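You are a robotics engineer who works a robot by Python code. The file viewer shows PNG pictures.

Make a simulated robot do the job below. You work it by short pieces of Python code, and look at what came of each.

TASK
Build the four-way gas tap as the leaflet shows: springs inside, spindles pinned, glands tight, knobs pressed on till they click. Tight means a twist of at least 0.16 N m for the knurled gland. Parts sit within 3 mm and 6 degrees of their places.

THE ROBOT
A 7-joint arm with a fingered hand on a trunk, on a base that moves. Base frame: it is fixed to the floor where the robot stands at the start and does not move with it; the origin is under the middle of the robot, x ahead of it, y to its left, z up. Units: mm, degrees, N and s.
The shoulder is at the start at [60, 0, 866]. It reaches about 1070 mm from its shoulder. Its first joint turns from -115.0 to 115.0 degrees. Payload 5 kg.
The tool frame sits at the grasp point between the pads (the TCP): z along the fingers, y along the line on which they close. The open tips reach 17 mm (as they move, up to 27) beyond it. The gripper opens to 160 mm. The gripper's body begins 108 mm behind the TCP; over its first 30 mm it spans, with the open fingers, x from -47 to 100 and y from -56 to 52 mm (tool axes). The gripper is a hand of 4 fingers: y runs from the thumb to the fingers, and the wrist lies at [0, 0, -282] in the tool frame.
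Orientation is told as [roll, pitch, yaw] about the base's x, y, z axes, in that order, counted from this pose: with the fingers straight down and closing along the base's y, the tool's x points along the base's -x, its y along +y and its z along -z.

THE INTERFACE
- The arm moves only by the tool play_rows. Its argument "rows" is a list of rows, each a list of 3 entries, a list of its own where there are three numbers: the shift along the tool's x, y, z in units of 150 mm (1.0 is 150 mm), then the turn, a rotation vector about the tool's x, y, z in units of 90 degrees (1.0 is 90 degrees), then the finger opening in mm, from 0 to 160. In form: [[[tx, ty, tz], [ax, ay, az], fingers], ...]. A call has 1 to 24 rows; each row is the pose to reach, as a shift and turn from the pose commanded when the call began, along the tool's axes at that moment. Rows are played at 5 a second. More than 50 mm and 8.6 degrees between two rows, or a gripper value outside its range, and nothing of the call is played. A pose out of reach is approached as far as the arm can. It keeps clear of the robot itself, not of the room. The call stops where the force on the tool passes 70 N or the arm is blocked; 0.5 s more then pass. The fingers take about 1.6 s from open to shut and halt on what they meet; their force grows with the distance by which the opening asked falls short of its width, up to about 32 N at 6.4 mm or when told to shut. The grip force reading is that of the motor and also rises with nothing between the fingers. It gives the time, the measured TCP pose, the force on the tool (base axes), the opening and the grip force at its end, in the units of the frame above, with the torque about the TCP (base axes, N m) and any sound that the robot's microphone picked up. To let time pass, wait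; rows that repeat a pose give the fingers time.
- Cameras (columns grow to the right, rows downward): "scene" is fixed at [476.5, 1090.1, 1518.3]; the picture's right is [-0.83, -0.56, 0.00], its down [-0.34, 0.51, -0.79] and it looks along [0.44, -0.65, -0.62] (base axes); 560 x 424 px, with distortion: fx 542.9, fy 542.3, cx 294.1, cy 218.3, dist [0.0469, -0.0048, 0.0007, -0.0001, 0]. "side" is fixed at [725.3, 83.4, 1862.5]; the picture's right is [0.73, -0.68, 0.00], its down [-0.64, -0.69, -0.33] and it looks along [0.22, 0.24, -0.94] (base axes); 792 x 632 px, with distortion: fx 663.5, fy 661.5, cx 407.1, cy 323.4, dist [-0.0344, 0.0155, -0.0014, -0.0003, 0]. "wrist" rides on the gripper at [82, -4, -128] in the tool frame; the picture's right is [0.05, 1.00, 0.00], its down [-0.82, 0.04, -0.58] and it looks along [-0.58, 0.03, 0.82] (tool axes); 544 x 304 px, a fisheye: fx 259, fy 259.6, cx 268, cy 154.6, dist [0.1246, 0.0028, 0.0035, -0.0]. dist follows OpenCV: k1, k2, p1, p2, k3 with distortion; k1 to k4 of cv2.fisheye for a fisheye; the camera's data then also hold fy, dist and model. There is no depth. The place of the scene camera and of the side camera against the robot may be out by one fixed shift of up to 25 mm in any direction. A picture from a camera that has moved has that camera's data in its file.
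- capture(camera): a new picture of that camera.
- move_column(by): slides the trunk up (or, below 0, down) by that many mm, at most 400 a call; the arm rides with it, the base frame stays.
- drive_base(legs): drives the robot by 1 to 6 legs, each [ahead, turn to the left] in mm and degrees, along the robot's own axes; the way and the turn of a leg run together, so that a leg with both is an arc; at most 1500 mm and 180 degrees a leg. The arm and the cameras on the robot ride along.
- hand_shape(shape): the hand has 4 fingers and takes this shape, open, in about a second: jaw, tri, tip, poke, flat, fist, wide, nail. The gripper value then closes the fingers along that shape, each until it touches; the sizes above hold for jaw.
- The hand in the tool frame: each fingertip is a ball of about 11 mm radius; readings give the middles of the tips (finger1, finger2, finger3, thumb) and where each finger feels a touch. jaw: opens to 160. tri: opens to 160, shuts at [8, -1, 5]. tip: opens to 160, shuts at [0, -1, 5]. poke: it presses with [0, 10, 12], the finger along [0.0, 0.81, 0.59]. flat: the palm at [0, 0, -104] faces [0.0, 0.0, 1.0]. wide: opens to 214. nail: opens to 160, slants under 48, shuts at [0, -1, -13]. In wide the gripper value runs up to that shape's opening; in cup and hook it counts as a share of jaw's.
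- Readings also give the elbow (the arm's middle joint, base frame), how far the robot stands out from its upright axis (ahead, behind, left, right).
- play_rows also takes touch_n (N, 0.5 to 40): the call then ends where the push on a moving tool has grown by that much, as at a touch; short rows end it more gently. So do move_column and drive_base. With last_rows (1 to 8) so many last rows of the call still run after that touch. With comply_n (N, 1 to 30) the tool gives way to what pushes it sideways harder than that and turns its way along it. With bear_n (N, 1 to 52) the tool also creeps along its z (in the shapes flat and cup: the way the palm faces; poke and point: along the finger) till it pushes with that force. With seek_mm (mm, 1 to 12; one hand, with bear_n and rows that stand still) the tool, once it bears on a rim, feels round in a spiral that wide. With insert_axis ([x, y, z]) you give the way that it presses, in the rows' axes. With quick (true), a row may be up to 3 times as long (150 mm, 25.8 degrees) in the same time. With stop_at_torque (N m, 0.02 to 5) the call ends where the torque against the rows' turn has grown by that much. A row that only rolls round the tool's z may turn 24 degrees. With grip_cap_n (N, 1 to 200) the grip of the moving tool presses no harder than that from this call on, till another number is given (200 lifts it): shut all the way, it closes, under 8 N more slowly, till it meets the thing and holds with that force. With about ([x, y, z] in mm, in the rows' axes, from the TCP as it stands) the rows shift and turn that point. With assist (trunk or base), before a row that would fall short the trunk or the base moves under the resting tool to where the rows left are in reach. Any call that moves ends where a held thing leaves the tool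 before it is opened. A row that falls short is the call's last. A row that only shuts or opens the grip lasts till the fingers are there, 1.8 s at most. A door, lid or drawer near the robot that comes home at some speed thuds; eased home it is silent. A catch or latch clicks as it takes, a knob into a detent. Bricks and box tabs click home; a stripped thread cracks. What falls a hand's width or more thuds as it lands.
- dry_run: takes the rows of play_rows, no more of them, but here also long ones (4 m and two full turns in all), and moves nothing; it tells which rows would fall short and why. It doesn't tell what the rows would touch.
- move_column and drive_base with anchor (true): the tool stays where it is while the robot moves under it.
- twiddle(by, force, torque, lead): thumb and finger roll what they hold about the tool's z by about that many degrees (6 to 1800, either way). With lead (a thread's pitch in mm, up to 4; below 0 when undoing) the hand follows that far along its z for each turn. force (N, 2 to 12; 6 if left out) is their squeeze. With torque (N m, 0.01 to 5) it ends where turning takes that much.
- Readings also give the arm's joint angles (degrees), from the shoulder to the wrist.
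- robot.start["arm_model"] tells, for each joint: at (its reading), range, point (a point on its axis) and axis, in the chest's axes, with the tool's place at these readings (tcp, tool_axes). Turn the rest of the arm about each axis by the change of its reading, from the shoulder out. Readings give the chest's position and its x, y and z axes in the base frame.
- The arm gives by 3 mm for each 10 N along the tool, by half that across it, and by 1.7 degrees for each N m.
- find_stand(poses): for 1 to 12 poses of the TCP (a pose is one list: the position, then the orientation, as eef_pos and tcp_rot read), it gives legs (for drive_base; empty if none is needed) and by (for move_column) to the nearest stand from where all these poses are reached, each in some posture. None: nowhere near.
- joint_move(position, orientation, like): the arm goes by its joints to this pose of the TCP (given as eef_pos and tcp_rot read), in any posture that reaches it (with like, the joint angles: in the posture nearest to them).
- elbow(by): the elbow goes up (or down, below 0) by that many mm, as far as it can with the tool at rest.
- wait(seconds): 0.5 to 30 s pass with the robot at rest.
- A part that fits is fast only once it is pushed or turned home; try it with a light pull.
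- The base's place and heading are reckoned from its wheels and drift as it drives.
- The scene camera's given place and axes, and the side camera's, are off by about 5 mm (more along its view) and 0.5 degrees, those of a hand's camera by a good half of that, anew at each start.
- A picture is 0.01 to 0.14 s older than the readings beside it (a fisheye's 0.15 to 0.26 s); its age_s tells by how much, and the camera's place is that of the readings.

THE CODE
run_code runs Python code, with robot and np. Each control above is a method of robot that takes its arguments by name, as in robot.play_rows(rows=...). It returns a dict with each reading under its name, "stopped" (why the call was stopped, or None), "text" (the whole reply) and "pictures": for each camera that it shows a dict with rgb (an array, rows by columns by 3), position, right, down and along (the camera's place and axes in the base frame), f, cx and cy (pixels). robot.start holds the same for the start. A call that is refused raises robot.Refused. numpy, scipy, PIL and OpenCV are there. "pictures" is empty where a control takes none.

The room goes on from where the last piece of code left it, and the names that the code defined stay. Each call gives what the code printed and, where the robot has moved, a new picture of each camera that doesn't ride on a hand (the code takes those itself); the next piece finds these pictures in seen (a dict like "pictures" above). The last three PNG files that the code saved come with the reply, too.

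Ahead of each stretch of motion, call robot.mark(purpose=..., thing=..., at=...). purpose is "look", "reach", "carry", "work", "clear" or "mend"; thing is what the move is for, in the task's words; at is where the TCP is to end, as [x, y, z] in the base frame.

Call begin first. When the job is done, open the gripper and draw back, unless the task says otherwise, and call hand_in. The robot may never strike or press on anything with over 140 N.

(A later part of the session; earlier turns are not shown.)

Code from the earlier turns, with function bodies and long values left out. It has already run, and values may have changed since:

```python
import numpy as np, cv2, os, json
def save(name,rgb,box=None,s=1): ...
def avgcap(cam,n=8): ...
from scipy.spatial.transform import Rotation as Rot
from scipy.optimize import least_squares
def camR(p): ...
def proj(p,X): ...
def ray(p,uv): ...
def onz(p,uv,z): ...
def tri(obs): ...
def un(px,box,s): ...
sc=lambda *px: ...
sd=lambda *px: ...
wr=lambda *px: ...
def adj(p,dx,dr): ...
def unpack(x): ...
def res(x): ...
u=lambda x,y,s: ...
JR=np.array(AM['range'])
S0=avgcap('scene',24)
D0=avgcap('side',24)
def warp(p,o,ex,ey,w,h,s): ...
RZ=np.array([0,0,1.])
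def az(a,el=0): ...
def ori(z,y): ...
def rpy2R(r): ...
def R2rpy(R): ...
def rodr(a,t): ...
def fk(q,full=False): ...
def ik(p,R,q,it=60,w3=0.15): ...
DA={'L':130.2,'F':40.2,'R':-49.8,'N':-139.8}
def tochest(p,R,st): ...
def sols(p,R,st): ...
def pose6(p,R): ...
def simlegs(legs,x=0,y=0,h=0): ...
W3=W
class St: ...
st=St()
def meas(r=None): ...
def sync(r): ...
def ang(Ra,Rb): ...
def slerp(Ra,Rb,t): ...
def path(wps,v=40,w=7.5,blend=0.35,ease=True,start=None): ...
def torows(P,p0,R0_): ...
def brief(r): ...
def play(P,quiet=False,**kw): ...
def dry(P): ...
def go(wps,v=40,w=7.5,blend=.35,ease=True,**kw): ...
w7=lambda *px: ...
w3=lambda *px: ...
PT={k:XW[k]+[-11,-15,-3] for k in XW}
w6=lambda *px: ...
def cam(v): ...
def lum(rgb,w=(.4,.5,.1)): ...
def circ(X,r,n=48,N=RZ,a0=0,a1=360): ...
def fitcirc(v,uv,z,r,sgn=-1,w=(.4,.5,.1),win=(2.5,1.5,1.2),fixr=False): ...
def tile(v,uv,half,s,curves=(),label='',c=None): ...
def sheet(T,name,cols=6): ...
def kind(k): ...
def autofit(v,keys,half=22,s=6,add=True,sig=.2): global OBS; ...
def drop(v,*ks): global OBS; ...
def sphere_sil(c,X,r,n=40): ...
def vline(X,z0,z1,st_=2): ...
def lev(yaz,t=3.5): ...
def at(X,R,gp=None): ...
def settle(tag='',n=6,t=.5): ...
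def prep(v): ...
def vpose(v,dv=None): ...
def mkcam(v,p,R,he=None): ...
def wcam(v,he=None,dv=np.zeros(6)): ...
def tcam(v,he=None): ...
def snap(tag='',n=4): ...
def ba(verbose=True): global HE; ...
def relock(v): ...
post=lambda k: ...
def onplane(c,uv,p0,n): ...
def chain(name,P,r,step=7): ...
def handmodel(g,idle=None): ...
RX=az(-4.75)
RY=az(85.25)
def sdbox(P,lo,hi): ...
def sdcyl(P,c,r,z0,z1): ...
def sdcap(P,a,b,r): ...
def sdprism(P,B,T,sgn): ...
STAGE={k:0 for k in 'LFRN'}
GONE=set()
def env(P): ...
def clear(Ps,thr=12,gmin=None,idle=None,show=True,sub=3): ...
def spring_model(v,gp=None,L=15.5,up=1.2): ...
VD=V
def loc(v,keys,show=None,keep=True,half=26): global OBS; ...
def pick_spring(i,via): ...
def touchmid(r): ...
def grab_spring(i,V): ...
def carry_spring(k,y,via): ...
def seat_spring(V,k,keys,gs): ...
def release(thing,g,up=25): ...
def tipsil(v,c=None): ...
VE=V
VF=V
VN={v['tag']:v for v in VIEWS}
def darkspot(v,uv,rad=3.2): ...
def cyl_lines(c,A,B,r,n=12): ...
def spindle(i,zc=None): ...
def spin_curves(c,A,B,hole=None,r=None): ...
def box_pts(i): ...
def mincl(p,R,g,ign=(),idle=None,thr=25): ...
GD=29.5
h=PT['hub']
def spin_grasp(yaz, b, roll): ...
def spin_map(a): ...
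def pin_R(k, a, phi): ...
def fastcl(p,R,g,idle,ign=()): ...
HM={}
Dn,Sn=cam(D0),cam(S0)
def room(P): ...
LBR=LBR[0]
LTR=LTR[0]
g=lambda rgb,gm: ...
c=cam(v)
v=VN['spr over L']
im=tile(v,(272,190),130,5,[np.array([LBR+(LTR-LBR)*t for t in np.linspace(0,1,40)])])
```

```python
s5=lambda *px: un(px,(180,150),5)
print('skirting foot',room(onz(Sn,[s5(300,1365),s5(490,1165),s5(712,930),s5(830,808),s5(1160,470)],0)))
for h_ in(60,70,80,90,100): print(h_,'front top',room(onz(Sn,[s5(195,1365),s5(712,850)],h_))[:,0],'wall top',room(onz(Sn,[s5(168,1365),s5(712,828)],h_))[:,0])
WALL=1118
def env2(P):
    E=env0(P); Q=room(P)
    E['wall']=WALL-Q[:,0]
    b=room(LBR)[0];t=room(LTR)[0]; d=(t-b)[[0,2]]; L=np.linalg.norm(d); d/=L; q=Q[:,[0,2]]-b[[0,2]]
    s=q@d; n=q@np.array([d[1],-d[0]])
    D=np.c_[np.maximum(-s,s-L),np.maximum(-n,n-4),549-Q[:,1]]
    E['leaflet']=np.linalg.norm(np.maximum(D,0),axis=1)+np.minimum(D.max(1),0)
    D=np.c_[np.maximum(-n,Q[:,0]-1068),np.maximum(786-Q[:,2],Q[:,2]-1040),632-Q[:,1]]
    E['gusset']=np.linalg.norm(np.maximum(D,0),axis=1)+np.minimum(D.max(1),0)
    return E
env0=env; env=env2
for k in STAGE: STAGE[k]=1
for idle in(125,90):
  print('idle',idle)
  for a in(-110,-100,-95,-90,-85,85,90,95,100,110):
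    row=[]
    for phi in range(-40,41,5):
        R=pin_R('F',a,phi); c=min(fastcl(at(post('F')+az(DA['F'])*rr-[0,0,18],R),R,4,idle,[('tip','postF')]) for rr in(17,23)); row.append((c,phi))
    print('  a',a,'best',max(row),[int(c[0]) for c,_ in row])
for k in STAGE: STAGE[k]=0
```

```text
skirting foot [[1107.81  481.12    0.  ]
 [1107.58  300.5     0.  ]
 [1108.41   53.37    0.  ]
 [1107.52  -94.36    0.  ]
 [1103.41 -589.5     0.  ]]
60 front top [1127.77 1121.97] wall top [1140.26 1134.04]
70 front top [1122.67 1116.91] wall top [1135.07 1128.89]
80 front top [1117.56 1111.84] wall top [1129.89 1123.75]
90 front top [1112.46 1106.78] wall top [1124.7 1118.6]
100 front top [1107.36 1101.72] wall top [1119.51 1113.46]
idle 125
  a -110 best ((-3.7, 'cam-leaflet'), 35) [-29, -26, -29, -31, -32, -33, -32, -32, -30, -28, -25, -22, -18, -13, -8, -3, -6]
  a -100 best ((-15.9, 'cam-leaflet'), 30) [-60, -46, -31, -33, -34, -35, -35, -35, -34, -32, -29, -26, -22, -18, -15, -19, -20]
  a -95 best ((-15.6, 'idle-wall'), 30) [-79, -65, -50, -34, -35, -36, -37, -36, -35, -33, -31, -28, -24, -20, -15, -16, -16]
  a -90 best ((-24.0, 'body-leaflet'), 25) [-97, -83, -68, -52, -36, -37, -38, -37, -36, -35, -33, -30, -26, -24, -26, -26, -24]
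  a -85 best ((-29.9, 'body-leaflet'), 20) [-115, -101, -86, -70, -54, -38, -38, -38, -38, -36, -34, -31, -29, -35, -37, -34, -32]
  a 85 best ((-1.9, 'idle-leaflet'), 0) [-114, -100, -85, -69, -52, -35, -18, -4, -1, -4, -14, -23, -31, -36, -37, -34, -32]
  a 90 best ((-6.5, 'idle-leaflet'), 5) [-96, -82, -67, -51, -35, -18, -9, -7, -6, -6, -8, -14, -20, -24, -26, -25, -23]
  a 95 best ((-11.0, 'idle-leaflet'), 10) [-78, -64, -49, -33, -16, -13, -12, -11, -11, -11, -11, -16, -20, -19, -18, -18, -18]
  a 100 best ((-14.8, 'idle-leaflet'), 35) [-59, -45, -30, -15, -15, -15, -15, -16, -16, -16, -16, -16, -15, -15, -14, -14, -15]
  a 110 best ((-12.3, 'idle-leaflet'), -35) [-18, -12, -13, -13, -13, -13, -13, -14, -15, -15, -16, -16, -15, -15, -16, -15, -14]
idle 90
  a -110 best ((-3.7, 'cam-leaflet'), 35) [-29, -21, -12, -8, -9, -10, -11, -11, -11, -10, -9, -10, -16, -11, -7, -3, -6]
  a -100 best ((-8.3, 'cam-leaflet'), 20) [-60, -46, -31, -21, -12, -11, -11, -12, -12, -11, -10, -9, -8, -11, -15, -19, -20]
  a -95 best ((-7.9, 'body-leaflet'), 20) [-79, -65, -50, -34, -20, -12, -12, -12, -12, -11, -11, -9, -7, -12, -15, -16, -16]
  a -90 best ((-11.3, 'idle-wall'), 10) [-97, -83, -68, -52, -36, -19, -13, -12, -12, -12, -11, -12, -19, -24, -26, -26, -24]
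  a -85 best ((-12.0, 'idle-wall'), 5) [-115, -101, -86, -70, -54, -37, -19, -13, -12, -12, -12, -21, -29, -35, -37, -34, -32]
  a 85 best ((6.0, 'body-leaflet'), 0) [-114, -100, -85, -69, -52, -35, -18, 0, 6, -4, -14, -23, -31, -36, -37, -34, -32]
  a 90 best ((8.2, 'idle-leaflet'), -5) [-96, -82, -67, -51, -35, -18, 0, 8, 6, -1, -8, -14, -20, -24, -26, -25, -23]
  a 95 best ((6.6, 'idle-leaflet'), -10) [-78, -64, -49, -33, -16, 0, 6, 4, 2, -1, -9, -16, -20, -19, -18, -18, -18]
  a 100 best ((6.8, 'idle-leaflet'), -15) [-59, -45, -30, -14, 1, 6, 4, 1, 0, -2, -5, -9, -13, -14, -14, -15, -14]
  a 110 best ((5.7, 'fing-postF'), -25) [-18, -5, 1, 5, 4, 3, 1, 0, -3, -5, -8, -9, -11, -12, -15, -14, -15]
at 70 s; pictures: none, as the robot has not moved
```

```python
WALL=1120
def sheet_sd(Q,B,T,yedge,sgn,th=4):
    b=room(B)[0];t=room(T)[0]; d=(t-b)[[0,2]]; L=np.linalg.norm(d); d/=L; q=Q[:,[0,2]]-b[[0,2]]; s=q@d; n=q@np.array([d[1],-d[0]])
    f=lambda D: np.linalg.norm(np.maximum(D,0),axis=1)+np.minimum(D.max(1),0)
    e=sgn*(yedge-Q[:,1])
    return f(np.c_[np.maximum(-s,s-L),np.maximum(-n,n-th),e]), f(np.c_[np.maximum(-n,Q[:,0]-1068),np.maximum(786-Q[:,2],Q[:,2]-1040),e+70])
MTL=tri([(Dn,u(1391,900,2)),(Sn,u(914,105,2.5))])[0]; MBL=tri([(Dn,u(1115,1068,2)),(Sn,u(1016,388,2.5))])[0]; print(room([MBL,MTL]), room(onz(cam(VE),[w3(92,440),w3(135,482)],786)))
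def env(P):
    E=env0(P); Q=room(P); E['wall']=WALL-Q[:,0]
    E['leaflet'],E['gusset']=sheet_sd(Q,LBR,LTR,549,1); E['mop'],E['mopgusset']=sheet_sd(Q,MBL,MTL,-8,-1)
    return E
def chest():
    r=st.r; return np.array(r['chest position']),np.array(r['chest axes']).T
def simq(P,q=None,show=True,w3=.02):
    cp,cR=chest(); q=np.array(st.r['joint angles'] if q is None else q,float); out=[]
    for p,R,g in P:
        q,e=ik(cR.T@(p-cp),cR.T@R,q,it=25,w3=w3); out.append(np.r_[q,e])
    if show:
        for i in sorted(set(list(range(0,len(P),3))+[len(P)-1])): print(i,np.round(out[i]).astype(int).tolist())
    return np.array(out)
A,B=spindle(4); G4=A+RX*GD; Rp=spin_grasp(85.25,7,5)
P1=path([(at([965,150,925],Rp),slerp(st.R,Rp,.7),20),(at(G4+[0,14,70],Rp),Rp,19),(at(G4+[0,0,20],Rp),Rp,19)],v=40)
GONE.add('spindle4'); clear(P1,idle=[125]); print(len(P1),dry(P1)); Q1=simq(P1)
Rq=spin_map(250)@Rp; XR=post('R')
P2=path([(at(G4+[0,6,45],Rp),Rp,10),(at([965,90,930],Rp),slerp(Rp,Rq,.2),10),(at([1000,220,965],Rq),slerp(Rp,Rq,.8),10),(at(XR+[0,-5,GD+35],Rq),Rq,10),(at(XR+[0,0,GD+8],Rq),Rq,10)],v=40,start=(at(G4,Rp),Rp,10))
sp,sR=st.p,st.R; st.p,st.R=at(G4,Rp),Rp; clear(P2); st.p,st.R=sp,sR
print(len(P2),dry(P1[::2]+P1[-1:]+P2[1::2]+P2[-1:])); Q2=simq(P2,Q1[-1,:7])
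```

```text
[[ 911.19   -8.94  788.08]
 [1059.13  -10.03 1047.73]] [[1099.    -25.7   786.  ]
 [1101.36   -8.79  786.  ]]
clear: thumb-mop 7.8@10
12 every row is in reach
fingertips at the last pose, as now bent (base frame): [[966.0, 117.0, 859.0], [984.0, 14.0, 826.0], [1025.0, 112.0, 852.0], [981.0, -32.0, 824.0]]
0 [63, 44, 73, 107, -66, 80, -135, 0]
3 [66, 47, 68, 99, -67, 85, -128, 0]
6 [64, 52, 59, 86, -68, 89, -125, 0]
9 [61, 61, 51, 69, -70, 93, -129, 0]
11 [60, 64, 50, 67, -71, 91, -129, 0]
clear: idle-postN -3.0@18, tipT-cradle4 6.0@0, tipT-board 8.0@0, tipF-cradle4 8.6@0, tipF-board 10.3@0, thumb-mop 11.4@1
19 would fall short: row 15, 16, 17 (row 15: joint 7 at its end (1 is at the shoulder); short by 38.0 mm and 11.0 degrees; another posture of the arm reaches the last pose; with assist the robot looks for a place from which the rows are in reach)
fingertips at the last pose, as now bent (base frame): [[918.0, 306.0, 896.0], [1023.0, 303.0, 923.0], [920.0, 313.0, 955.0], [1067.0, 289.0, 923.0]]
0 [60, 64, 50, 68, -71, 90, -128, 0]
3 [74, 56, 63, 85, -61, 83, -132, 0]
6 [87, 69, 84, 94, -66, 82, -138, 0]
9 [90, 91, 99, 96, -77, 88, -148, 0]
12 [87, 107, 108, 95, -80, 94, -164, 0]
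15 [78, 120, 114, 89, -80, 99, -172, 53]
18 [72, 126, 115, 84, -80, 101, -172, 116]
at 70 s; pictures: scene, side
```

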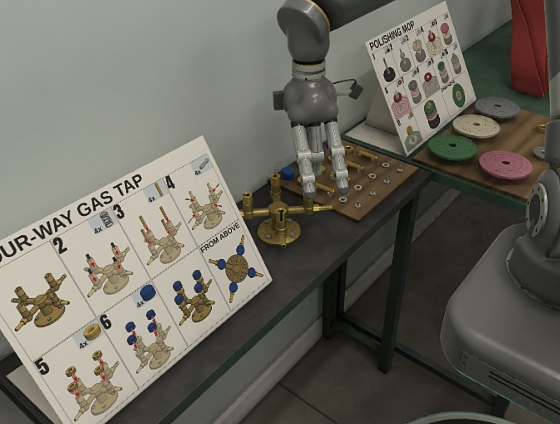

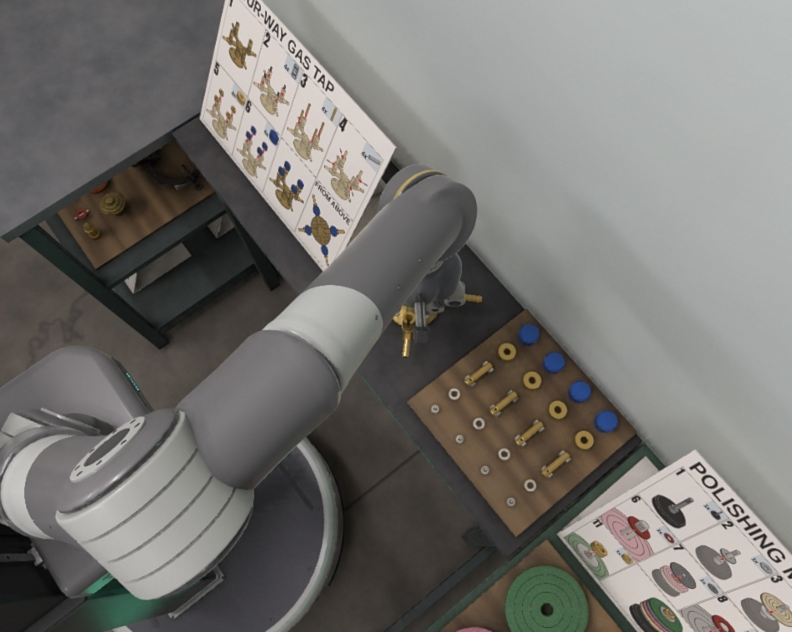

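```python
def ik3(p,R,q,q3,it=40):
    q=np.array(q,float); q[2]=q3; ix=[0,1,3,4,5,6]
    for i in range(it):
        t,Rt,P,A=fk(q,True)
        e=np.r_[(p-t)/300,Rot.from_matrix(R@Rt.T).as_rotvec()]
        if abs(e).max()<1e-3: break
        J=np.vstack([np.cross(A,t-P).T/300,A.T])[:,ix]
        dq=J.T@np.linalg.solve(J@J.T+1e-4*np.eye(6),e); dq*=min(1,.5/max(abs(dq).max(),1e-9)); q[ix]+=np.degrees(dq)
    q=(q+180)%360-180
    return q,abs(e).max()
def flipw(q):
    q=np.array(q,float); d=np.degrees(np.arctan(.5*np.tan(np.radians(q[5]/2))))
    q[4]+=2*d+180; q[6]+=2*d+180; q[5]*=-1; return (q+180)%360-180
def inlim(q,m=0): return bool(np.all(q>JR[:,0]+m) and np.all(q<JR[:,1]-m))
def postures(p,R,q3s=(-40,0,40),dz=0):
    cp,cR=chest(); pp=cR.T@(np.array(p)-cp-[0,0,dz]); RR=cR.T@R; out=[]
    for q3 in q3s:
        wc=pp-RR[:,2]*282; a=-np.degrees(np.arctan2(wc[1],wc[0]-60))
        for s in([0,70,0],[90,70,90],[-90,70,-90],[0,-70,120]):
            q,e=ik3(pp,RR,[a+q3*.7,40,q3,100]+s,q3)
            if e<2e-3 and 0<q[3]<150 and q[1]>-18 and abs(q[0])<112:
                out+=[q,ik3(pp,RR,flipw(q),q3)[0]]; break
    return out
def showp(name,p,R,**k):
    print(name,' '.join(('' if inlim(q,3) else 'X')+str(np.round(q).astype(int).tolist()).replace(' ','') for q in postures(p,R,**k)))
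def pin_pick_R(a,azim):
    # hand tilted |a| from upright, coming from azimuth azim; a>0 camera below
    return ori(-az(azim,90-abs(a)),az(azim-90 if a>0 else azim+90))
showp('sp4 pick',at(G4,Rp),Rp)
showp('R camdown260',at(XR+[0,0,20],spin_map(260)@Rp),spin_map(260)@Rp)
showp('N camdown220',at(post('N')+[0,0,20],spin_map(220)@Rp),spin_map(220)@Rp)
Ru=spin_grasp(265.25,7,5)
showp('sp2 pick up',at(spindle(2)[0]+RX*GD,Ru),Ru)
for k,a in(('R',185),('N',220),('L',135)): showp(k+' camup',at(post(k)+[0,0,20],spin_map(a)@Ru),spin_map(a)@Ru)
for k,y in(('R',130),('R',185),('R',220),('N',130),('N',220),('F',130),('F',175),('F',220)): showp(f'{k} vert {y}',at(post(k)+[0,0,15],lev(y)),lev(y))
showp('pin1 dn',PT['pinh1']+[0,0,10],pin_pick_R(85,207)); showp('pin2 up',PT['pinh2']+[0,0,10],pin_pick_R(-80,145))
showp('pin3 dn45',PT['pinh3']+[0,0,10],pin_pick_R(45,200)); showp('pin4 up45',PT['pinh4']+[0,0,10],pin_pick_R(-45,150))
showp('L pin45',post('L')+az(130)*20-[0,0,18],pin_R('L',45,10)); showp('N pin45',post('N')+az(220)*20-[0,0,18],pin_R('N',45,0)); showp('N pin-45',post('N')+az(220)*20-[0,0,18],pin_R('N',-45,0))
```

```text
sp4 pick [14,62,-40,68,12,85,-169] [14,62,-40,68,-119,-85,60] [35,56,0,68,-22,77,-147] [35,56,0,68,-158,-77,77] [56,62,40,68,-61,85,-130] X[56,62,40,68,168,-85,99]
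R camdown260 [32,66,0,71,13,132,78] [32,66,0,71,-70,-132,-5] [54,74,40,71,-3,107,108] [54,74,40,71,-115,-107,-3]
N camdown220 [6,58,-40,125,41,152,39] [6,58,-40,125,-13,-152,-15] [43,46,0,125,56,100,68] [43,46,0,125,-62,-100,-50] [80,58,40,125,50,62,90] [80,58,40,125,-97,-62,-57]
sp2 pick up [-5,52,-40,89,11,64,32] [-5,52,-40,89,-134,-64,-113] [22,45,0,89,-25,60,59] X[22,45,0,89,-173,-60,-89] [49,52,40,89,-64,72,78] [49,52,40,89,156,-72,-62]
R camup [-26,57,-40,141,134,119,-99] [-26,57,-40,141,34,-119,161] [17,44,0,141,125,107,-126] [17,44,0,141,13,-107,122] [59,57,40,141,126,87,-149] [59,57,40,141,-3,-87,82]
N camup [3,57,-40,132,52,150,-140] [3,57,-40,132,-4,-150,163] [43,45,0,132,67,99,-118] [43,45,0,132,-52,-99,123] [82,57,40,132,67,59,-103] [82,57,40,132,-82,-59,108]
L camup [-78,57,-40,131,-95,59,-111] [-78,57,-40,131,117,-59,101] [-39,45,0,131,115,-99,117] [-39,45,0,131,-126,99,-124] X[1,57,40,131,-174,151,-163] [1,57,40,131,131,-151,141]
R vert 130 X[-21,40,-40,92,10,73,177] [-21,40,-40,92,-130,-73,37] [7,34,0,92,-16,67,-161] [7,34,0,92,-159,-67,55] [36,40,40,92,-45,71,-142] X[36,40,40,92,174,-71,77]
R vert 185 [-22,40,-40,92,7,73,125] [-22,40,-40,92,-133,-73,-14] [6,34,0,92,-20,68,147] X[6,34,0,92,-163,-68,4] [34,40,40,92,-49,73,165] X[34,40,40,92,172,-73,26]
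R vert 220 [-23,40,-40,93,6,70,93] [-23,40,-40,93,-136,-70,-49] [5,33,0,93,-21,66,115] X[5,33,0,93,-165,-66,-30] [34,40,40,93,-51,72,132] X[34,40,40,93,169,-72,-8]
N vert 130 X[-24,28,-40,110,8,62,-180] [-24,28,-40,110,-138,-62,34] [8,23,0,110,-13,58,-160] X[8,23,0,110,-162,-58,51] [41,28,40,110,-36,61,-142] X[41,28,40,110,177,-61,70]
N vert 220 [-27,28,-40,111,3,60,97] [-27,28,-40,111,-145,-60,-51] [6,23,0,111,-19,57,117] X[6,23,0,111,-168,-57,-33] [39,28,40,111,-42,62,134] X[39,28,40,111,171,-62,-13]
F vert 130 X[-30,39,-40,93,10,72,-175] [-30,39,-40,93,-130,-72,45] [-1,33,0,93,-15,66,-153] [-1,33,0,93,-159,-66,63] [27,39,40,93,-44,70,-134] X[27,39,40,93,174,-70,85]
F vert 175 [-31,40,-40,92,7,73,143] [-31,40,-40,92,-132,-73,3] [-2,34,0,92,-18,68,164] X[-2,34,0,92,-161,-68,21] X[26,40,40,92,-48,73,-177] X[26,40,40,92,173,-73,43]
F vert 220 [-32,39,-40,93,6,70,101] [-32,39,-40,93,-135,-70,-40] [-4,33,0,93,-21,66,123] X[-4,33,0,93,-165,-66,-21] [25,39,40,93,-50,72,140] X[25,39,40,93,170,-72,1]
pin1 dn [59,63,0,119,58,103,56] [59,63,0,119,-58,-103,-60] [101,78,40,119,44,52,86] [101,78,40,119,-108,-52,-66]
pin2 up X[-33,87,-40,143,-178,102,-62] X[-33,87,-40,143,65,-102,-178] [28,63,0,143,133,134,-139] [28,63,0,143,53,-134,141] X[89,87,40,143,114,109,176] [89,87,40,143,4,-109,66]
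pin3 dn45 [23,50,-40,117,69,84,95] [23,50,-40,117,-62,-84,-36] [57,40,0,117,62,54,108] [57,40,0,117,-89,-54,-44] [91,50,40,117,34,28,137] [91,50,40,117,-132,-28,-29]
pin4 up45 [11,44,-40,131,123,56,-65] [11,44,-40,131,-27,-56,145] [48,35,0,131,141,38,-91] [48,35,0,131,-20,-38,109] X[85,44,40,131,174,31,-138] [85,44,40,131,10,-31,58]
L pin45 [-65,29,-40,139,-102,27,-104] [-65,29,-40,139,91,-27,90] [-27,23,0,139,93,-47,91] [-27,23,0,139,-111,47,-113] [10,29,40,139,96,-67,93] [10,29,40,139,-121,67,-123]
N pin45 [-3,33,-40,131,68,74,-81] [-3,33,-40,131,-70,-74,140] [33,26,0,131,65,52,-72] [33,26,0,131,-87,-52,136] [70,33,40,131,54,32,-56] [70,33,40,131,-110,-32,140]
N pin-45 [-3,33,-40,131,68,74,99] [-3,33,-40,131,-70,-74,-40] [33,26,0,131,65,52,108] [33,26,0,131,-87,-52,-44] [70,33,40,131,54,32,124] [70,33,40,131,-110,-32,-40]
at 70 s; pictures: none, as the robot has not moved
```

```python
relock(VF)
robot.mark(purpose='reach',thing='spindle',at=[float(x) for x in at(G4,Rp)])
P1=path([(at([965,150,925],Rp),slerp(st.R,Rp,.7),20),(at(G4+[0,14,70],Rp),Rp,19),(at(G4+[0,0,22],Rp),Rp,19)],v=40)
r=play(P1); V=settle('sp4 near',8)
loc(V,['sph4','gl4','pinh4'],'c.png')
A,B=spindle(4); c=cam(V)
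tile(V,(262,105),60,9,spin_curves(c,A,B,RZ)+[np.concatenate(tipsil(V))]).save('a.png'); save('b.png',V['rgb'],None,3)
```

```text
err [-0.76 -0.31 -0.28] 0.23
clock: 72.8 | eef_pos: [983.0, -8.4, 831.6] | tcp_rot: [5.0, 6.8, -4.0] | force: [-0.1, -0.6, -0.2] | moment: [0.02, -0.03, -0.03] | grip_width: 18.5 | finger_force: 0.1 | fingertips: [[29.5, 124.4, -13.9], [-0.5, 19.6, 5.5], [-30.4, 123.6, -13.8], [-0.1, -23.0, 4.8]] | joint angles: [56.7, 60.7, 41.0, 67.6, -61.2, 86.8, -131.3] | joints allow a turn about the tool's z of: [360.0, -40.0]
loc sp4 near dv [ 0.31 -0.02  0.41  0.    0.02  0.02] true-cmd [-0.17 -0.25  0.56] [-0.05 -0.2   0.23] res [-0.03  0.4   0.03 -0.04  0.01 -0.17] [('sph4', np.float64(9.16), 48), ('gl4', np.float64(14.54), 48), ('pinh4', np.float64(6.25), 0)]
at 73 s; pictures: scene, side, c.png, a.png, b.png
```

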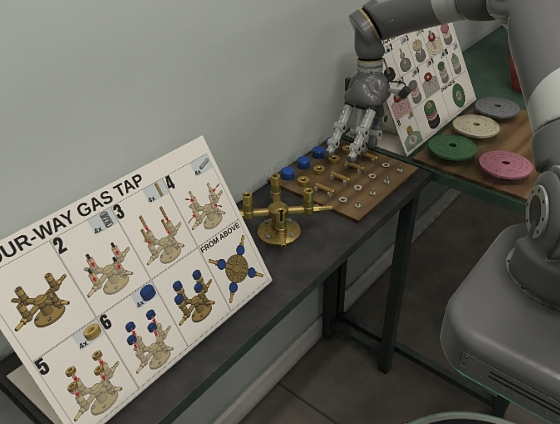

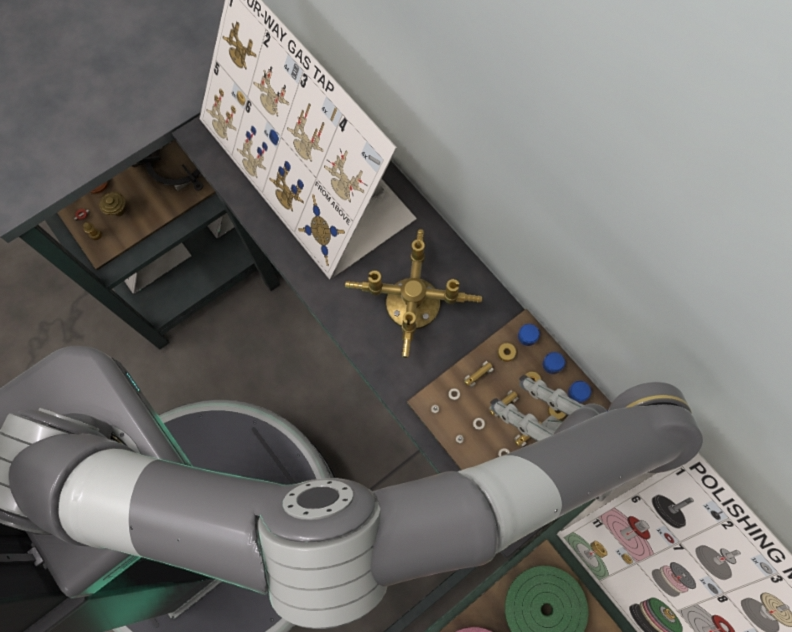

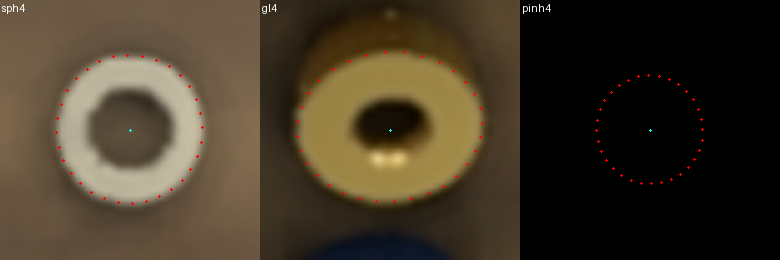

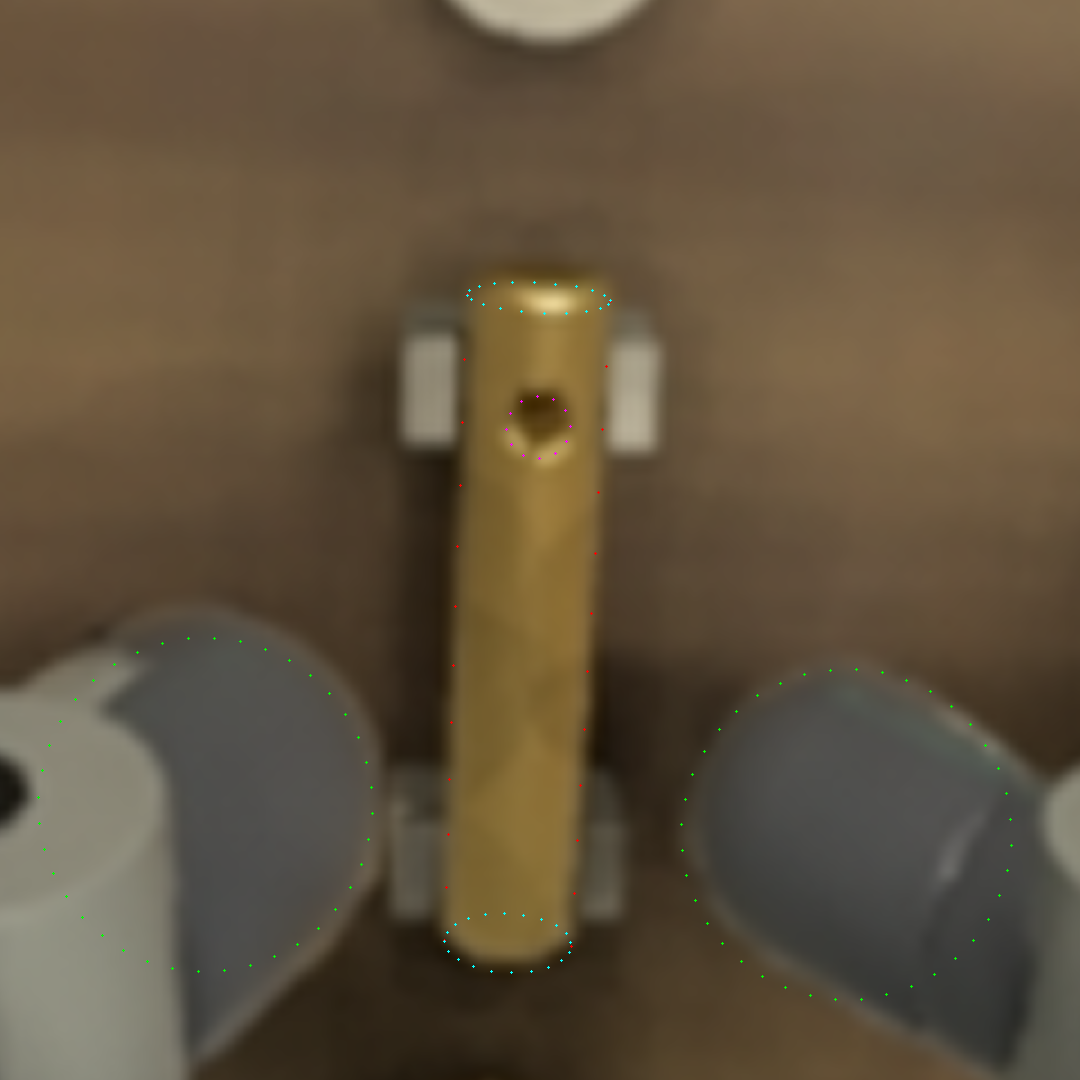

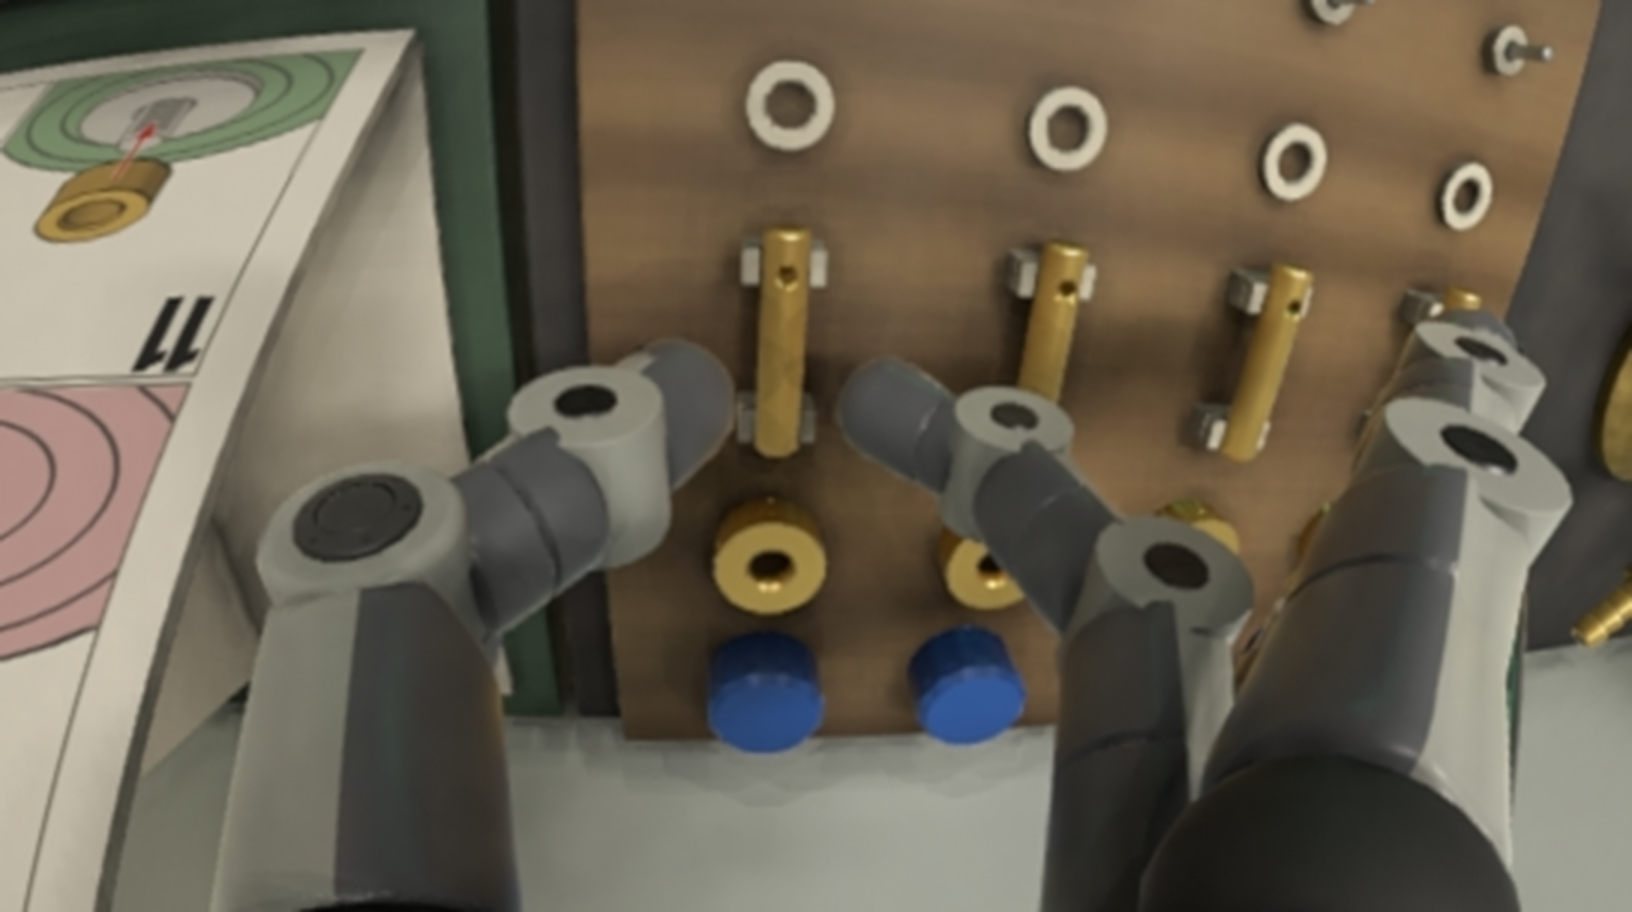

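```python
drop(V,'pinh4'); loc(V,['sph4','gl4','sph3','sph2'])
SP0=25.0; A,B=spindle(4); G4=A+RX*GD
relock(V); GP=np.array([0.1,-0.9,5.1])
r=go([(at(G4,Rp),Rp,19)],v=9)
r=play([(st.p,st.R,4)],grip_cap_n=16)
V=settle('sp4 grip',8); brief(st.r); p,R=loc(V,['sph4','sph3','gl4'])
c=cam(V); print('A in tool',R.T@(A-p),'axis',R.T@RX)
tile(V,(262,115),60,9,spin_curves(c,A,B,RZ)+[np.concatenate(tipsil(V))]).save('a.png')
```

```text
loc sp4 near dv [ 0.55 -0.01 -0.04 -0.   -0.01  0.02] true-cmd [ 0.07 -0.25  0.1 ] [-0.06 -0.23  0.23] res [ 0.01  0.03  0.03  0.01 -0.04 -0.05  0.01  0.03] [('sph4', np.float64(9.13), 48), ('gl4', np.float64(14.5), 48), ('sph3', np.float64(9.09), 48), ('sph2', np.float64(9.11), 48)]
err [-2.15 -0.46  1.94] 0.38
clock: 74.3 | eef_pos: [981.0, -8.7, 811.8] | tcp_rot: [4.7, 7.1, -4.3] | force: [0.3, -0.3, 4.0] | moment: [-0.11, -0.01, -0.04] | grip_width: 18.5 | finger_force: 0.0 | fingertips: [[29.5, 124.4, -13.9], [-0.5, 19.6, 5.5], [-30.4, 123.6, -13.8], [-0.7, -22.8, 4.2]] | touch: [-, -, -, [-8.7, -26.1, 18.6]] | joint angles: [56.3, 62.1, 40.3, 67.8, -61.2, 84.8, -129.7] | joints allow a turn about the tool's z of: [360.0, -40.0]
err [-1.75 -0.36 -0.26] 0.24
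clock: 75.6 | eef_pos: [981.4, -8.6, 809.6] | tcp_rot: [4.9, 7.1, -4.3] | force: [0.3, -0.2, 1.4] | mean force: [-0.37, -0.56, 2.12] | moment: [0.02, 0.01, 0.0] | grip_width: 8.3 | finger_force: 15.7 | fingertips: [[30.0, 110.0, -2.8], [0.0, 12.4, 5.1], [-30.1, 110.0, -3.0], [-0.3, -14.4, 2.9]] | touch: [-, [0.4, 4.2, 6.6], -, [-0.2, -5.1, 6.2]] | joint angles: [56.3, 62.2, 40.3, 67.8, -61.2, 84.7, -129.7] | joints allow a turn about the tool's z of: [360.0, -40.0]
clock: 76.1 | eef_pos: [981.4, -8.6, 809.6] | tcp_rot: [4.9, 7.1, -4.3] | force: [0.5, 0.8, 0.9] | mean force: [0.33, -0.22, 0.7] | moment: [0.01, -0.03, 0.01] | grip_width: 8.3 | finger_force: 15.9 | fingertips: [[30.1, 99.3, 1.7], [0.0, 12.4, 5.1], [-30.1, 98.2, 3.2], [-0.3, -14.4, 2.9]] | touch: [-, [0.1, 3.7, 6.9], -, [0.3, -3.9, 6.0]] | joint angles: [56.3, 62.2, 40.3, 67.8, -61.2, 84.8, -129.8]
loc sp4 grip dv [ 1.17  0.38  0.6  -0.01 -0.02 -0.01] true-cmd [-0.36 -0.21  0.54] [-0.14  0.05 -0.08] res [ 0.08  0.01 -0.05 -0.03 -0.02  0.07] [('sph4', np.float64(9.03), 48), ('sph3', np.float64(9.1), 48), ('gl4', np.float64(14.48), 48)]
A in tool [28.97 -0.74  9.23] axis [-0.99  0.   -0.12]
at 76 s; pictures: scene, side, a.png
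```

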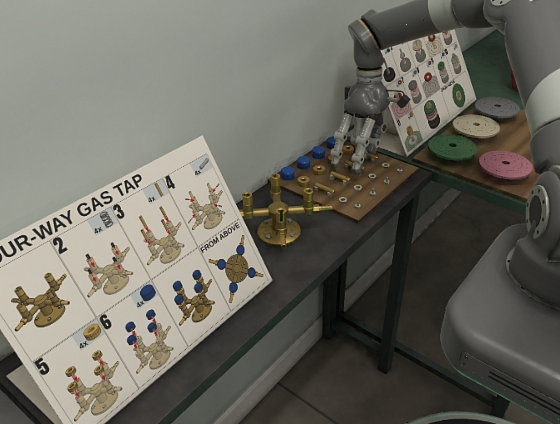

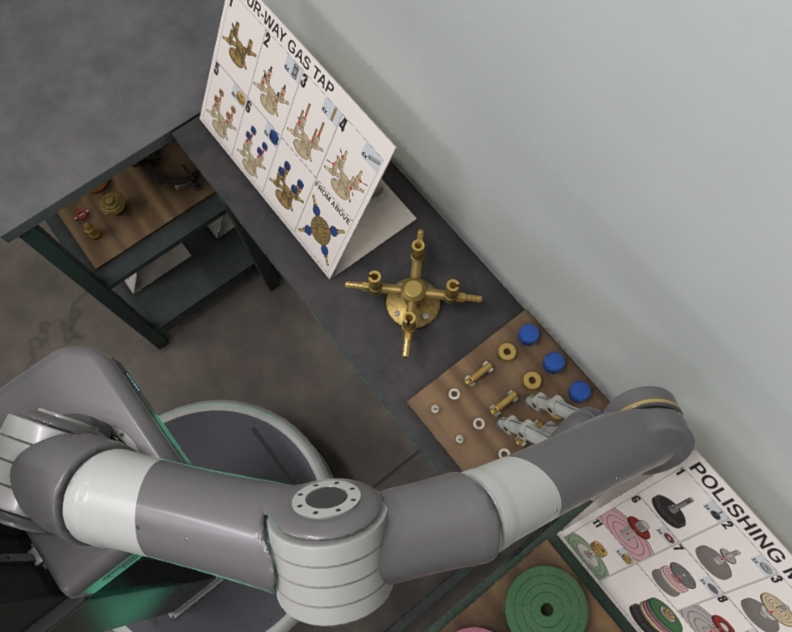

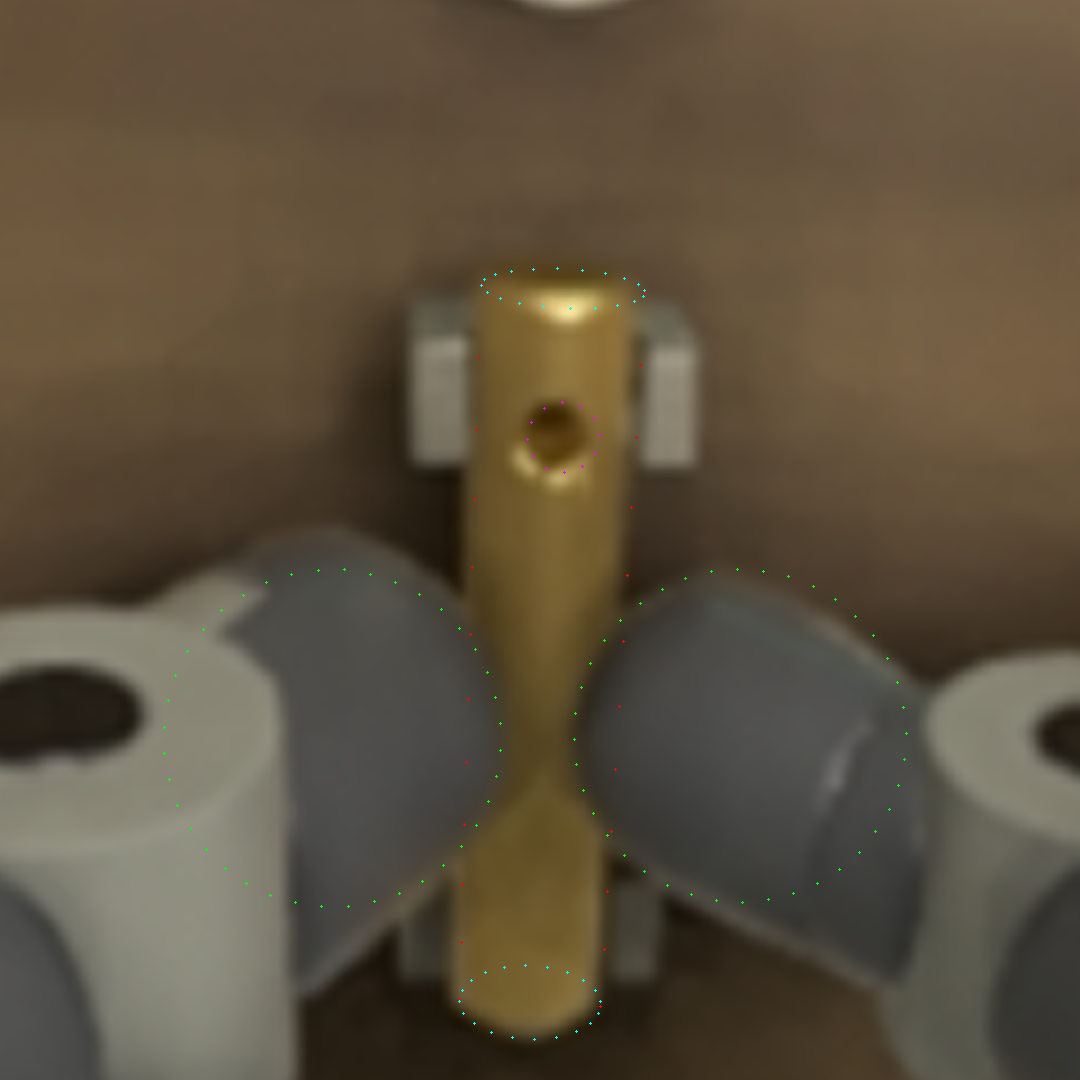

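```python
VG=V; p,R=vpose(V)
HOLD=dict(A=R.T@(A-p)+[0,-.4,0],ax=R.T@RX,hole=R.T@RZ)
def spin_pose(X,a,H=None):
    H=H or HOLD; Mt=np.stack([H['ax'],H['hole'],np.cross(H['ax'],H['hole'])],1); Mw=np.stack([RZ,az(a),np.cross(RZ,az(a))],1)
    R=Mw@Mt.T; return np.array(X,float)-R@H['A'],R
def jpath(qa,qb,g,n=24):
    cp,cR=chest(); out=[]
    for t in np.linspace(0,1,n+1)[1:]:
        p,R=fk(np.array(qa)+(np.array(qb)-np.array(qa))*t); out.append((cp+cR@p,cR@R,g))
    return out
def armcl(qs):
    cp,cR=chest(); best={}
    for q in qs:
        t,Rt,P,A_=fk(np.array(q[:7]),True); Pw=cp+P@cR.T; el,wr_=Pw[3],Pw[5]
        C=np.array([el+(wr_-el)*s for s in np.linspace(0,.9,10)]+[Pw[1]+(el-Pw[1])*s for s in(.5,.75)]); r=np.r_[np.linspace(75,48,10),65,65]
        for k,d in env(C).items():
            if (d-r).min()<best.get(k,60): best[k]=round(float((d-r).min()),1)
    return best
def jcheck(qa,qb,g,thr=25):
    P=jpath(qa,qb,g); sp,sR=st.p,st.R; st.p,st.R=P[0][0],P[0][1]; o=clear(P,thr=thr,sub=1); st.p,st.R=sp,sR
    X=np.array([p for p,_,_ in P]); p0=jpath(qa,qa,g,1)[0][0]; d=(X[-1]-p0)/np.linalg.norm(X[-1]-p0); dev=np.linalg.norm((X-p0)-np.outer((X-p0)@d,d),axis=1).max()
    print('dev',round(dev),'sink',round(min(p0[2],X[-1,2])-X[:,2].min()),'len',round(np.linalg.norm(np.diff(X,axis=0),axis=1).sum()),'arm',armcl([np.array(qa)+(np.array(qb)-np.array(qa))*t for t in np.linspace(0,1,7)]),np.round(X[[5,11,17]]).tolist()); return o
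pN,RN=spin_pose(post('N')+[0,0,45],252)
showp('N252',pN,RN,q3s=(0,20,40,60))
for lift,tilt in(([900,70,900],25),([880,90,900],40),([860,100,920],40)):
    Rl=rodr(RY,np.radians(-tilt))@Rp
    P=path([(st.p+[0,8,45],None,4),(lift,Rl,4)],v=40); Q=simq(P,show=False); qa=Q[-1,:7]
    print(lift,tilt,np.round(qa))
    for qb in postures(pN,RN,(20,40)):
        if qb[5]<0: print(np.round(qb)); jcheck(qa,qb,8)
```

```text
N252 [38,49,0,99,19,122,75] [38,49,0,99,-77,-122,-20] [54,51,20,99,17,108,90] [54,51,20,99,-94,-108,-21] [68,58,40,99,10,95,105] [68,58,40,99,-113,-95,-18] [80,71,60,99,-5,84,125] [80,71,60,99,-136,-84,-6]
[900, 70, 900] 25 [  86.   33.   53.  114.  -30.   40. -126.]
[  54.   51.   20.   99.  -94. -108.  -21.]
clear: tipT-wall -17.6@13, tipF-wall -8.9@13, thumb-wall -7.1@14, idle-wall 1.8@11, thumb-mop 8.7@7, fing-wall 11.5@12
dev 234 sink 1 len 614 arm {} [[1020.0, -21.0, 927.0], [1116.0, 31.0, 983.0], [1104.0, 181.0, 997.0]]
[  68.   58.   40.   99. -113.  -95.  -18.]
clear: tipT-wall -14.3@13, tipF-wall -4.7@13, thumb-wall -3.9@14, idle-wall 7.2@11, fing-wall 15.6@12, thumb-mop 16.0@6
dev 231 sink 0 len 604 arm {} [[1020.0, -13.0, 930.0], [1114.0, 41.0, 989.0], [1099.0, 187.0, 1006.0]]
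[880, 90, 900] 40 [ 105.   36.   66.  129.  -22.   19. -130.]
[  54.   51.   20.   99.  -94. -108.  -21.]
clear: tipT-wall 17.4@14
dev 223 sink -3 len 568 arm {} [[992.0, 6.0, 944.0], [1080.0, 51.0, 1004.0], [1078.0, 189.0, 1013.0]]
[  68.   58.   40.   99. -113.  -95.  -18.]
clear: tipT-wall 21.5@13
dev 224 sink -5 len 563 arm {} [[995.0, 15.0, 956.0], [1079.0, 65.0, 1023.0], [1072.0, 197.0, 1030.0]]
[860, 100, 920] 40 [ 112.   32.   71.  131.  -15.   21. -137.]
[  54.   51.   20.   99.  -94. -108.  -21.]
clear: tipT-wall 21.0@14
dev 240 sink -3 len 604 arm {} [[972.0, -3.0, 964.0], [1070.0, 33.0, 1026.0], [1079.0, 178.0, 1028.0]]
[  68.   58.   40.   99. -113.  -95.  -18.]
clear: 
dev 241 sink -5 len 596 arm {} [[975.0, 8.0, 976.0], [1069.0, 49.0, 1045.0], [1072.0, 186.0, 1046.0]]
at 76 s; pictures: none, as the robot has not moved
```

```python
def sing_pose(wc,q3,q5,q7):
    # joints with a straight wrist and the wrist centre at wc
    cp,cR=chest(); w=cR.T@(np.array(wc,float)-cp)
    def res(x): return fk([x[0],x[1],q3,x[2],0,0,0],True)[2][5]-w
    a=-np.degrees(np.arctan2(w[1],w[0]-60)); x=least_squares(res,[a+.7*q3,40,100]).x
    return np.array([x[0],x[1],q3,x[2],q5,0,q7])
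def pose_of(q):
    cp,cR=chest(); p,R=fk(q); return cp+cR@p,cR@R
pN,RN=spin_pose(post('N')+[0,0,45],245)
showp('N245',pN,RN,q3s=(20,40,60))
for wc,q3 in(([780,40,1130],45),([760,60,1100],45),([740,80,1100],40),([760,60,1130],55),([800,60,1100],45)):
    qs=sing_pose(wc,q3,-65,-80); ps,Rs_=pose_of(qs)
    P=path([(st.p+[0,8,50],None,4),(ps,Rs_,4),(pN,RN,4)],v=40,blend=.15)
    print(wc,np.round(qs),np.round(ps),Rs_[:,2],len(P)); clear(P[1:],gmin=8); print(dry(P).split('\n')[0])
```

```text
N245 [56,48,20,106,25,101,90] [56,48,20,106,-92,-101,-27] [71,55,40,106,18,88,105] [71,55,40,106,-111,-88,-24] [85,70,60,106,3,75,126] [85,70,60,106,-135,-75,-13]
[780, 40, 1130] [ 84.  33.  45. 117. -65.   0. -80.] [959. -31. 925.] [ 0.64 -0.25 -0.73] 22
clear: thumb-mop 7.2@1, tipT-cradle4 12.0@0
would fall short: row 19, 20, 21, 22 (row 19: the arm would meet the robot's body; short by 3.0 mm and 1.0 degrees; another posture of the arm reaches the last pose; with assist the robot looks for a place from which the rows are in reach)
[760, 60, 1100] [ 85.  34.  45. 123. -65.   0. -80.] [928.   9. 880.] [ 0.6  -0.18 -0.78] 21
clear: thumb-mop 9.0@0, tipT-cradle4 11.8@0
would fall short: row 19, 20, 21 (row 19: the arm would meet the robot's body; short by 26.0 mm and 8.0 degrees; another posture of the arm reaches the last pose; with assist the robot looks for a place from which the rows are in reach)
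[740, 80, 1100] [ 82.  29.  40. 128. -65.   0. -80.] [887.  24. 866.] [ 0.52 -0.2  -0.83] 21
clear: thumb-mop 9.0@0, tipT-cradle4 11.9@0
would fall short: row 19, 20, 21 (row 19: the arm would meet the robot's body; short by 24.0 mm and 7.0 degrees; another posture of the arm reaches the last pose; with assist the robot looks for a place from which the rows are in reach)
[760, 60, 1130] [ 93.  34.  55. 122. -65.   0. -80.] [950.   9. 928.] [ 0.67 -0.18 -0.72] 22
clear: thumb-mop 9.1@0, tipT-cradle4 11.9@0
would fall short: row 20, 21, 22 (row 20: the arm would meet the robot's body; short by 26.0 mm and 8.0 degrees; another posture of the arm reaches the last pose; with assist the robot looks for a place from which the rows are in reach)
[800, 60, 1100] [ 80.  37.  45. 118. -65.   0. -80.] [981.  17. 888.] [ 0.64 -0.15 -0.75] 21
clear: thumb-mop 9.6@0, tipT-cradle4 11.5@0
would fall short: row 19, 20, 21 (row 19: the arm would meet the robot's body; short by 26.0 mm and 8.0 degrees; another posture of the arm reaches the last pose; with assist the robot looks for a place from which the rows are in reach)
at 76 s; pictures: scene, side
```

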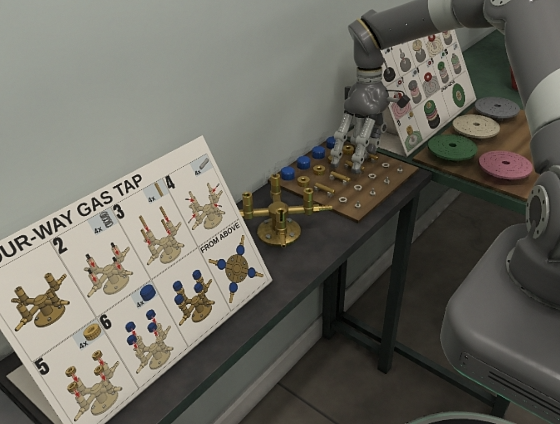

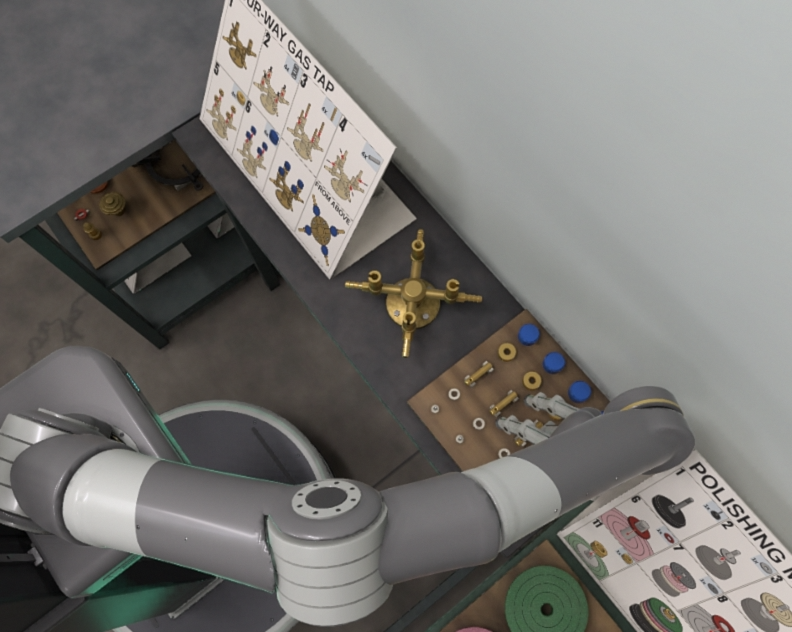

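```python
pN,RN=spin_pose(post('N')+[-5,-12,50],245)
for wc,q3,q6 in(([790,50,1120],40,15),([770,60,1120],35,15),([770,60,1130],35,25)):
    qs=sing_pose(wc,q3,-55,-100); qs[5]=q6; ps,Rs_=pose_of(qs)
    P=path([(st.p+[0,8,50],None,4),(ps,Rs_,4)],v=40); Q=simq(P,show=False); qa=Q[-1,:7]
    print(wc,np.round(qs),np.round(ps),Rs_[:,2],len(P),'sim',np.round(qa)); clear(P[1:],gmin=8)
    for qb in postures(pN,RN,(30,45)):
        if qb[5]<0: print(np.round(qb)); jcheck(qa,qb,8)
```

```text
[790, 50, 1120] [  78.   32.   40.  118.  -55.   15. -100.] [907. -20. 873.] [ 0.41 -0.25 -0.88] 8 sim [  76.   31.   37.  118.  -49.   14. -105.]
clear: thumb-mop 8.0@1, tipT-cradle4 11.7@0
[  65.   51.   30.  105. -101.  -96.  -25.]
clear: idle-pin3 17.8@0, thumb-mop 24.0@5
dev 159 sink -5 len 479 arm {} [[1016.0, -8.0, 912.0], [1076.0, 79.0, 951.0], [1054.0, 197.0, 971.0]]
[  76.   58.   45.  105. -116.  -86.  -21.]
clear: idle-pin3 16.7@0, idle-spindle3 24.1@3
dev 154 sink -4 len 471 arm {} [[1016.0, 0.0, 906.0], [1075.0, 90.0, 946.0], [1051.0, 205.0, 971.0]]
[770, 60, 1120] [  76.   28.   35.  121.  -55.   15. -100.] [867. -19. 868.] [ 0.34 -0.28 -0.9 ] 8 sim [  73.   28.   32.  121.  -50.   14. -104.]
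clear: thumb-mop 8.1@1, tipT-cradle4 11.5@0
[  65.   51.   30.  105. -101.  -96.  -25.]
clear: idle-pin3 12.6@1, idle-cup3 22.1@1
dev 163 sink -4 len 488 arm {} [[990.0, -5.0, 902.0], [1061.0, 82.0, 941.0], [1047.0, 200.0, 965.0]]
[  76.   58.   45.  105. -116.  -86.  -21.]
clear: idle-pin3 10.1@1, idle-cup3 19.6@1, idle-spindle3 23.6@4, idle-board 24.2@0
dev 157 sink -3 len 479 arm {} [[990.0, 4.0, 894.0], [1060.0, 96.0, 933.0], [1044.0, 209.0, 963.0]]
[770, 60, 1130] [  76.   27.   35.  121.  -55.   25. -100.] [829. -20. 866.] [ 0.21 -0.28 -0.94] 7 sim [  71.   26.   29.  121.  -48.   23. -105.]
clear: thumb-mop 7.2@0, tipT-cradle4 11.8@0
[  65.   51.   30.  105. -101.  -96.  -25.]
clear: idle-pin3 18.6@2, idle-spindle3 24.5@5
dev 182 sink -2 len 531 arm {} [[967.0, -24.0, 893.0], [1057.0, 63.0, 931.0], [1052.0, 191.0, 960.0]]
[  76.   58.   45.  105. -116.  -86.  -21.]
clear: idle-pin3 11.0@3, idle-cup3 19.9@3, idle-spindle3 20.0@5, idle-board 24.0@2
dev 175 sink -1 len 522 arm {} [[966.0, -15.0, 883.0], [1056.0, 77.0, 920.0], [1049.0, 201.0, 956.0]]
at 76 s; pictures: none, as the robot has not moved
```

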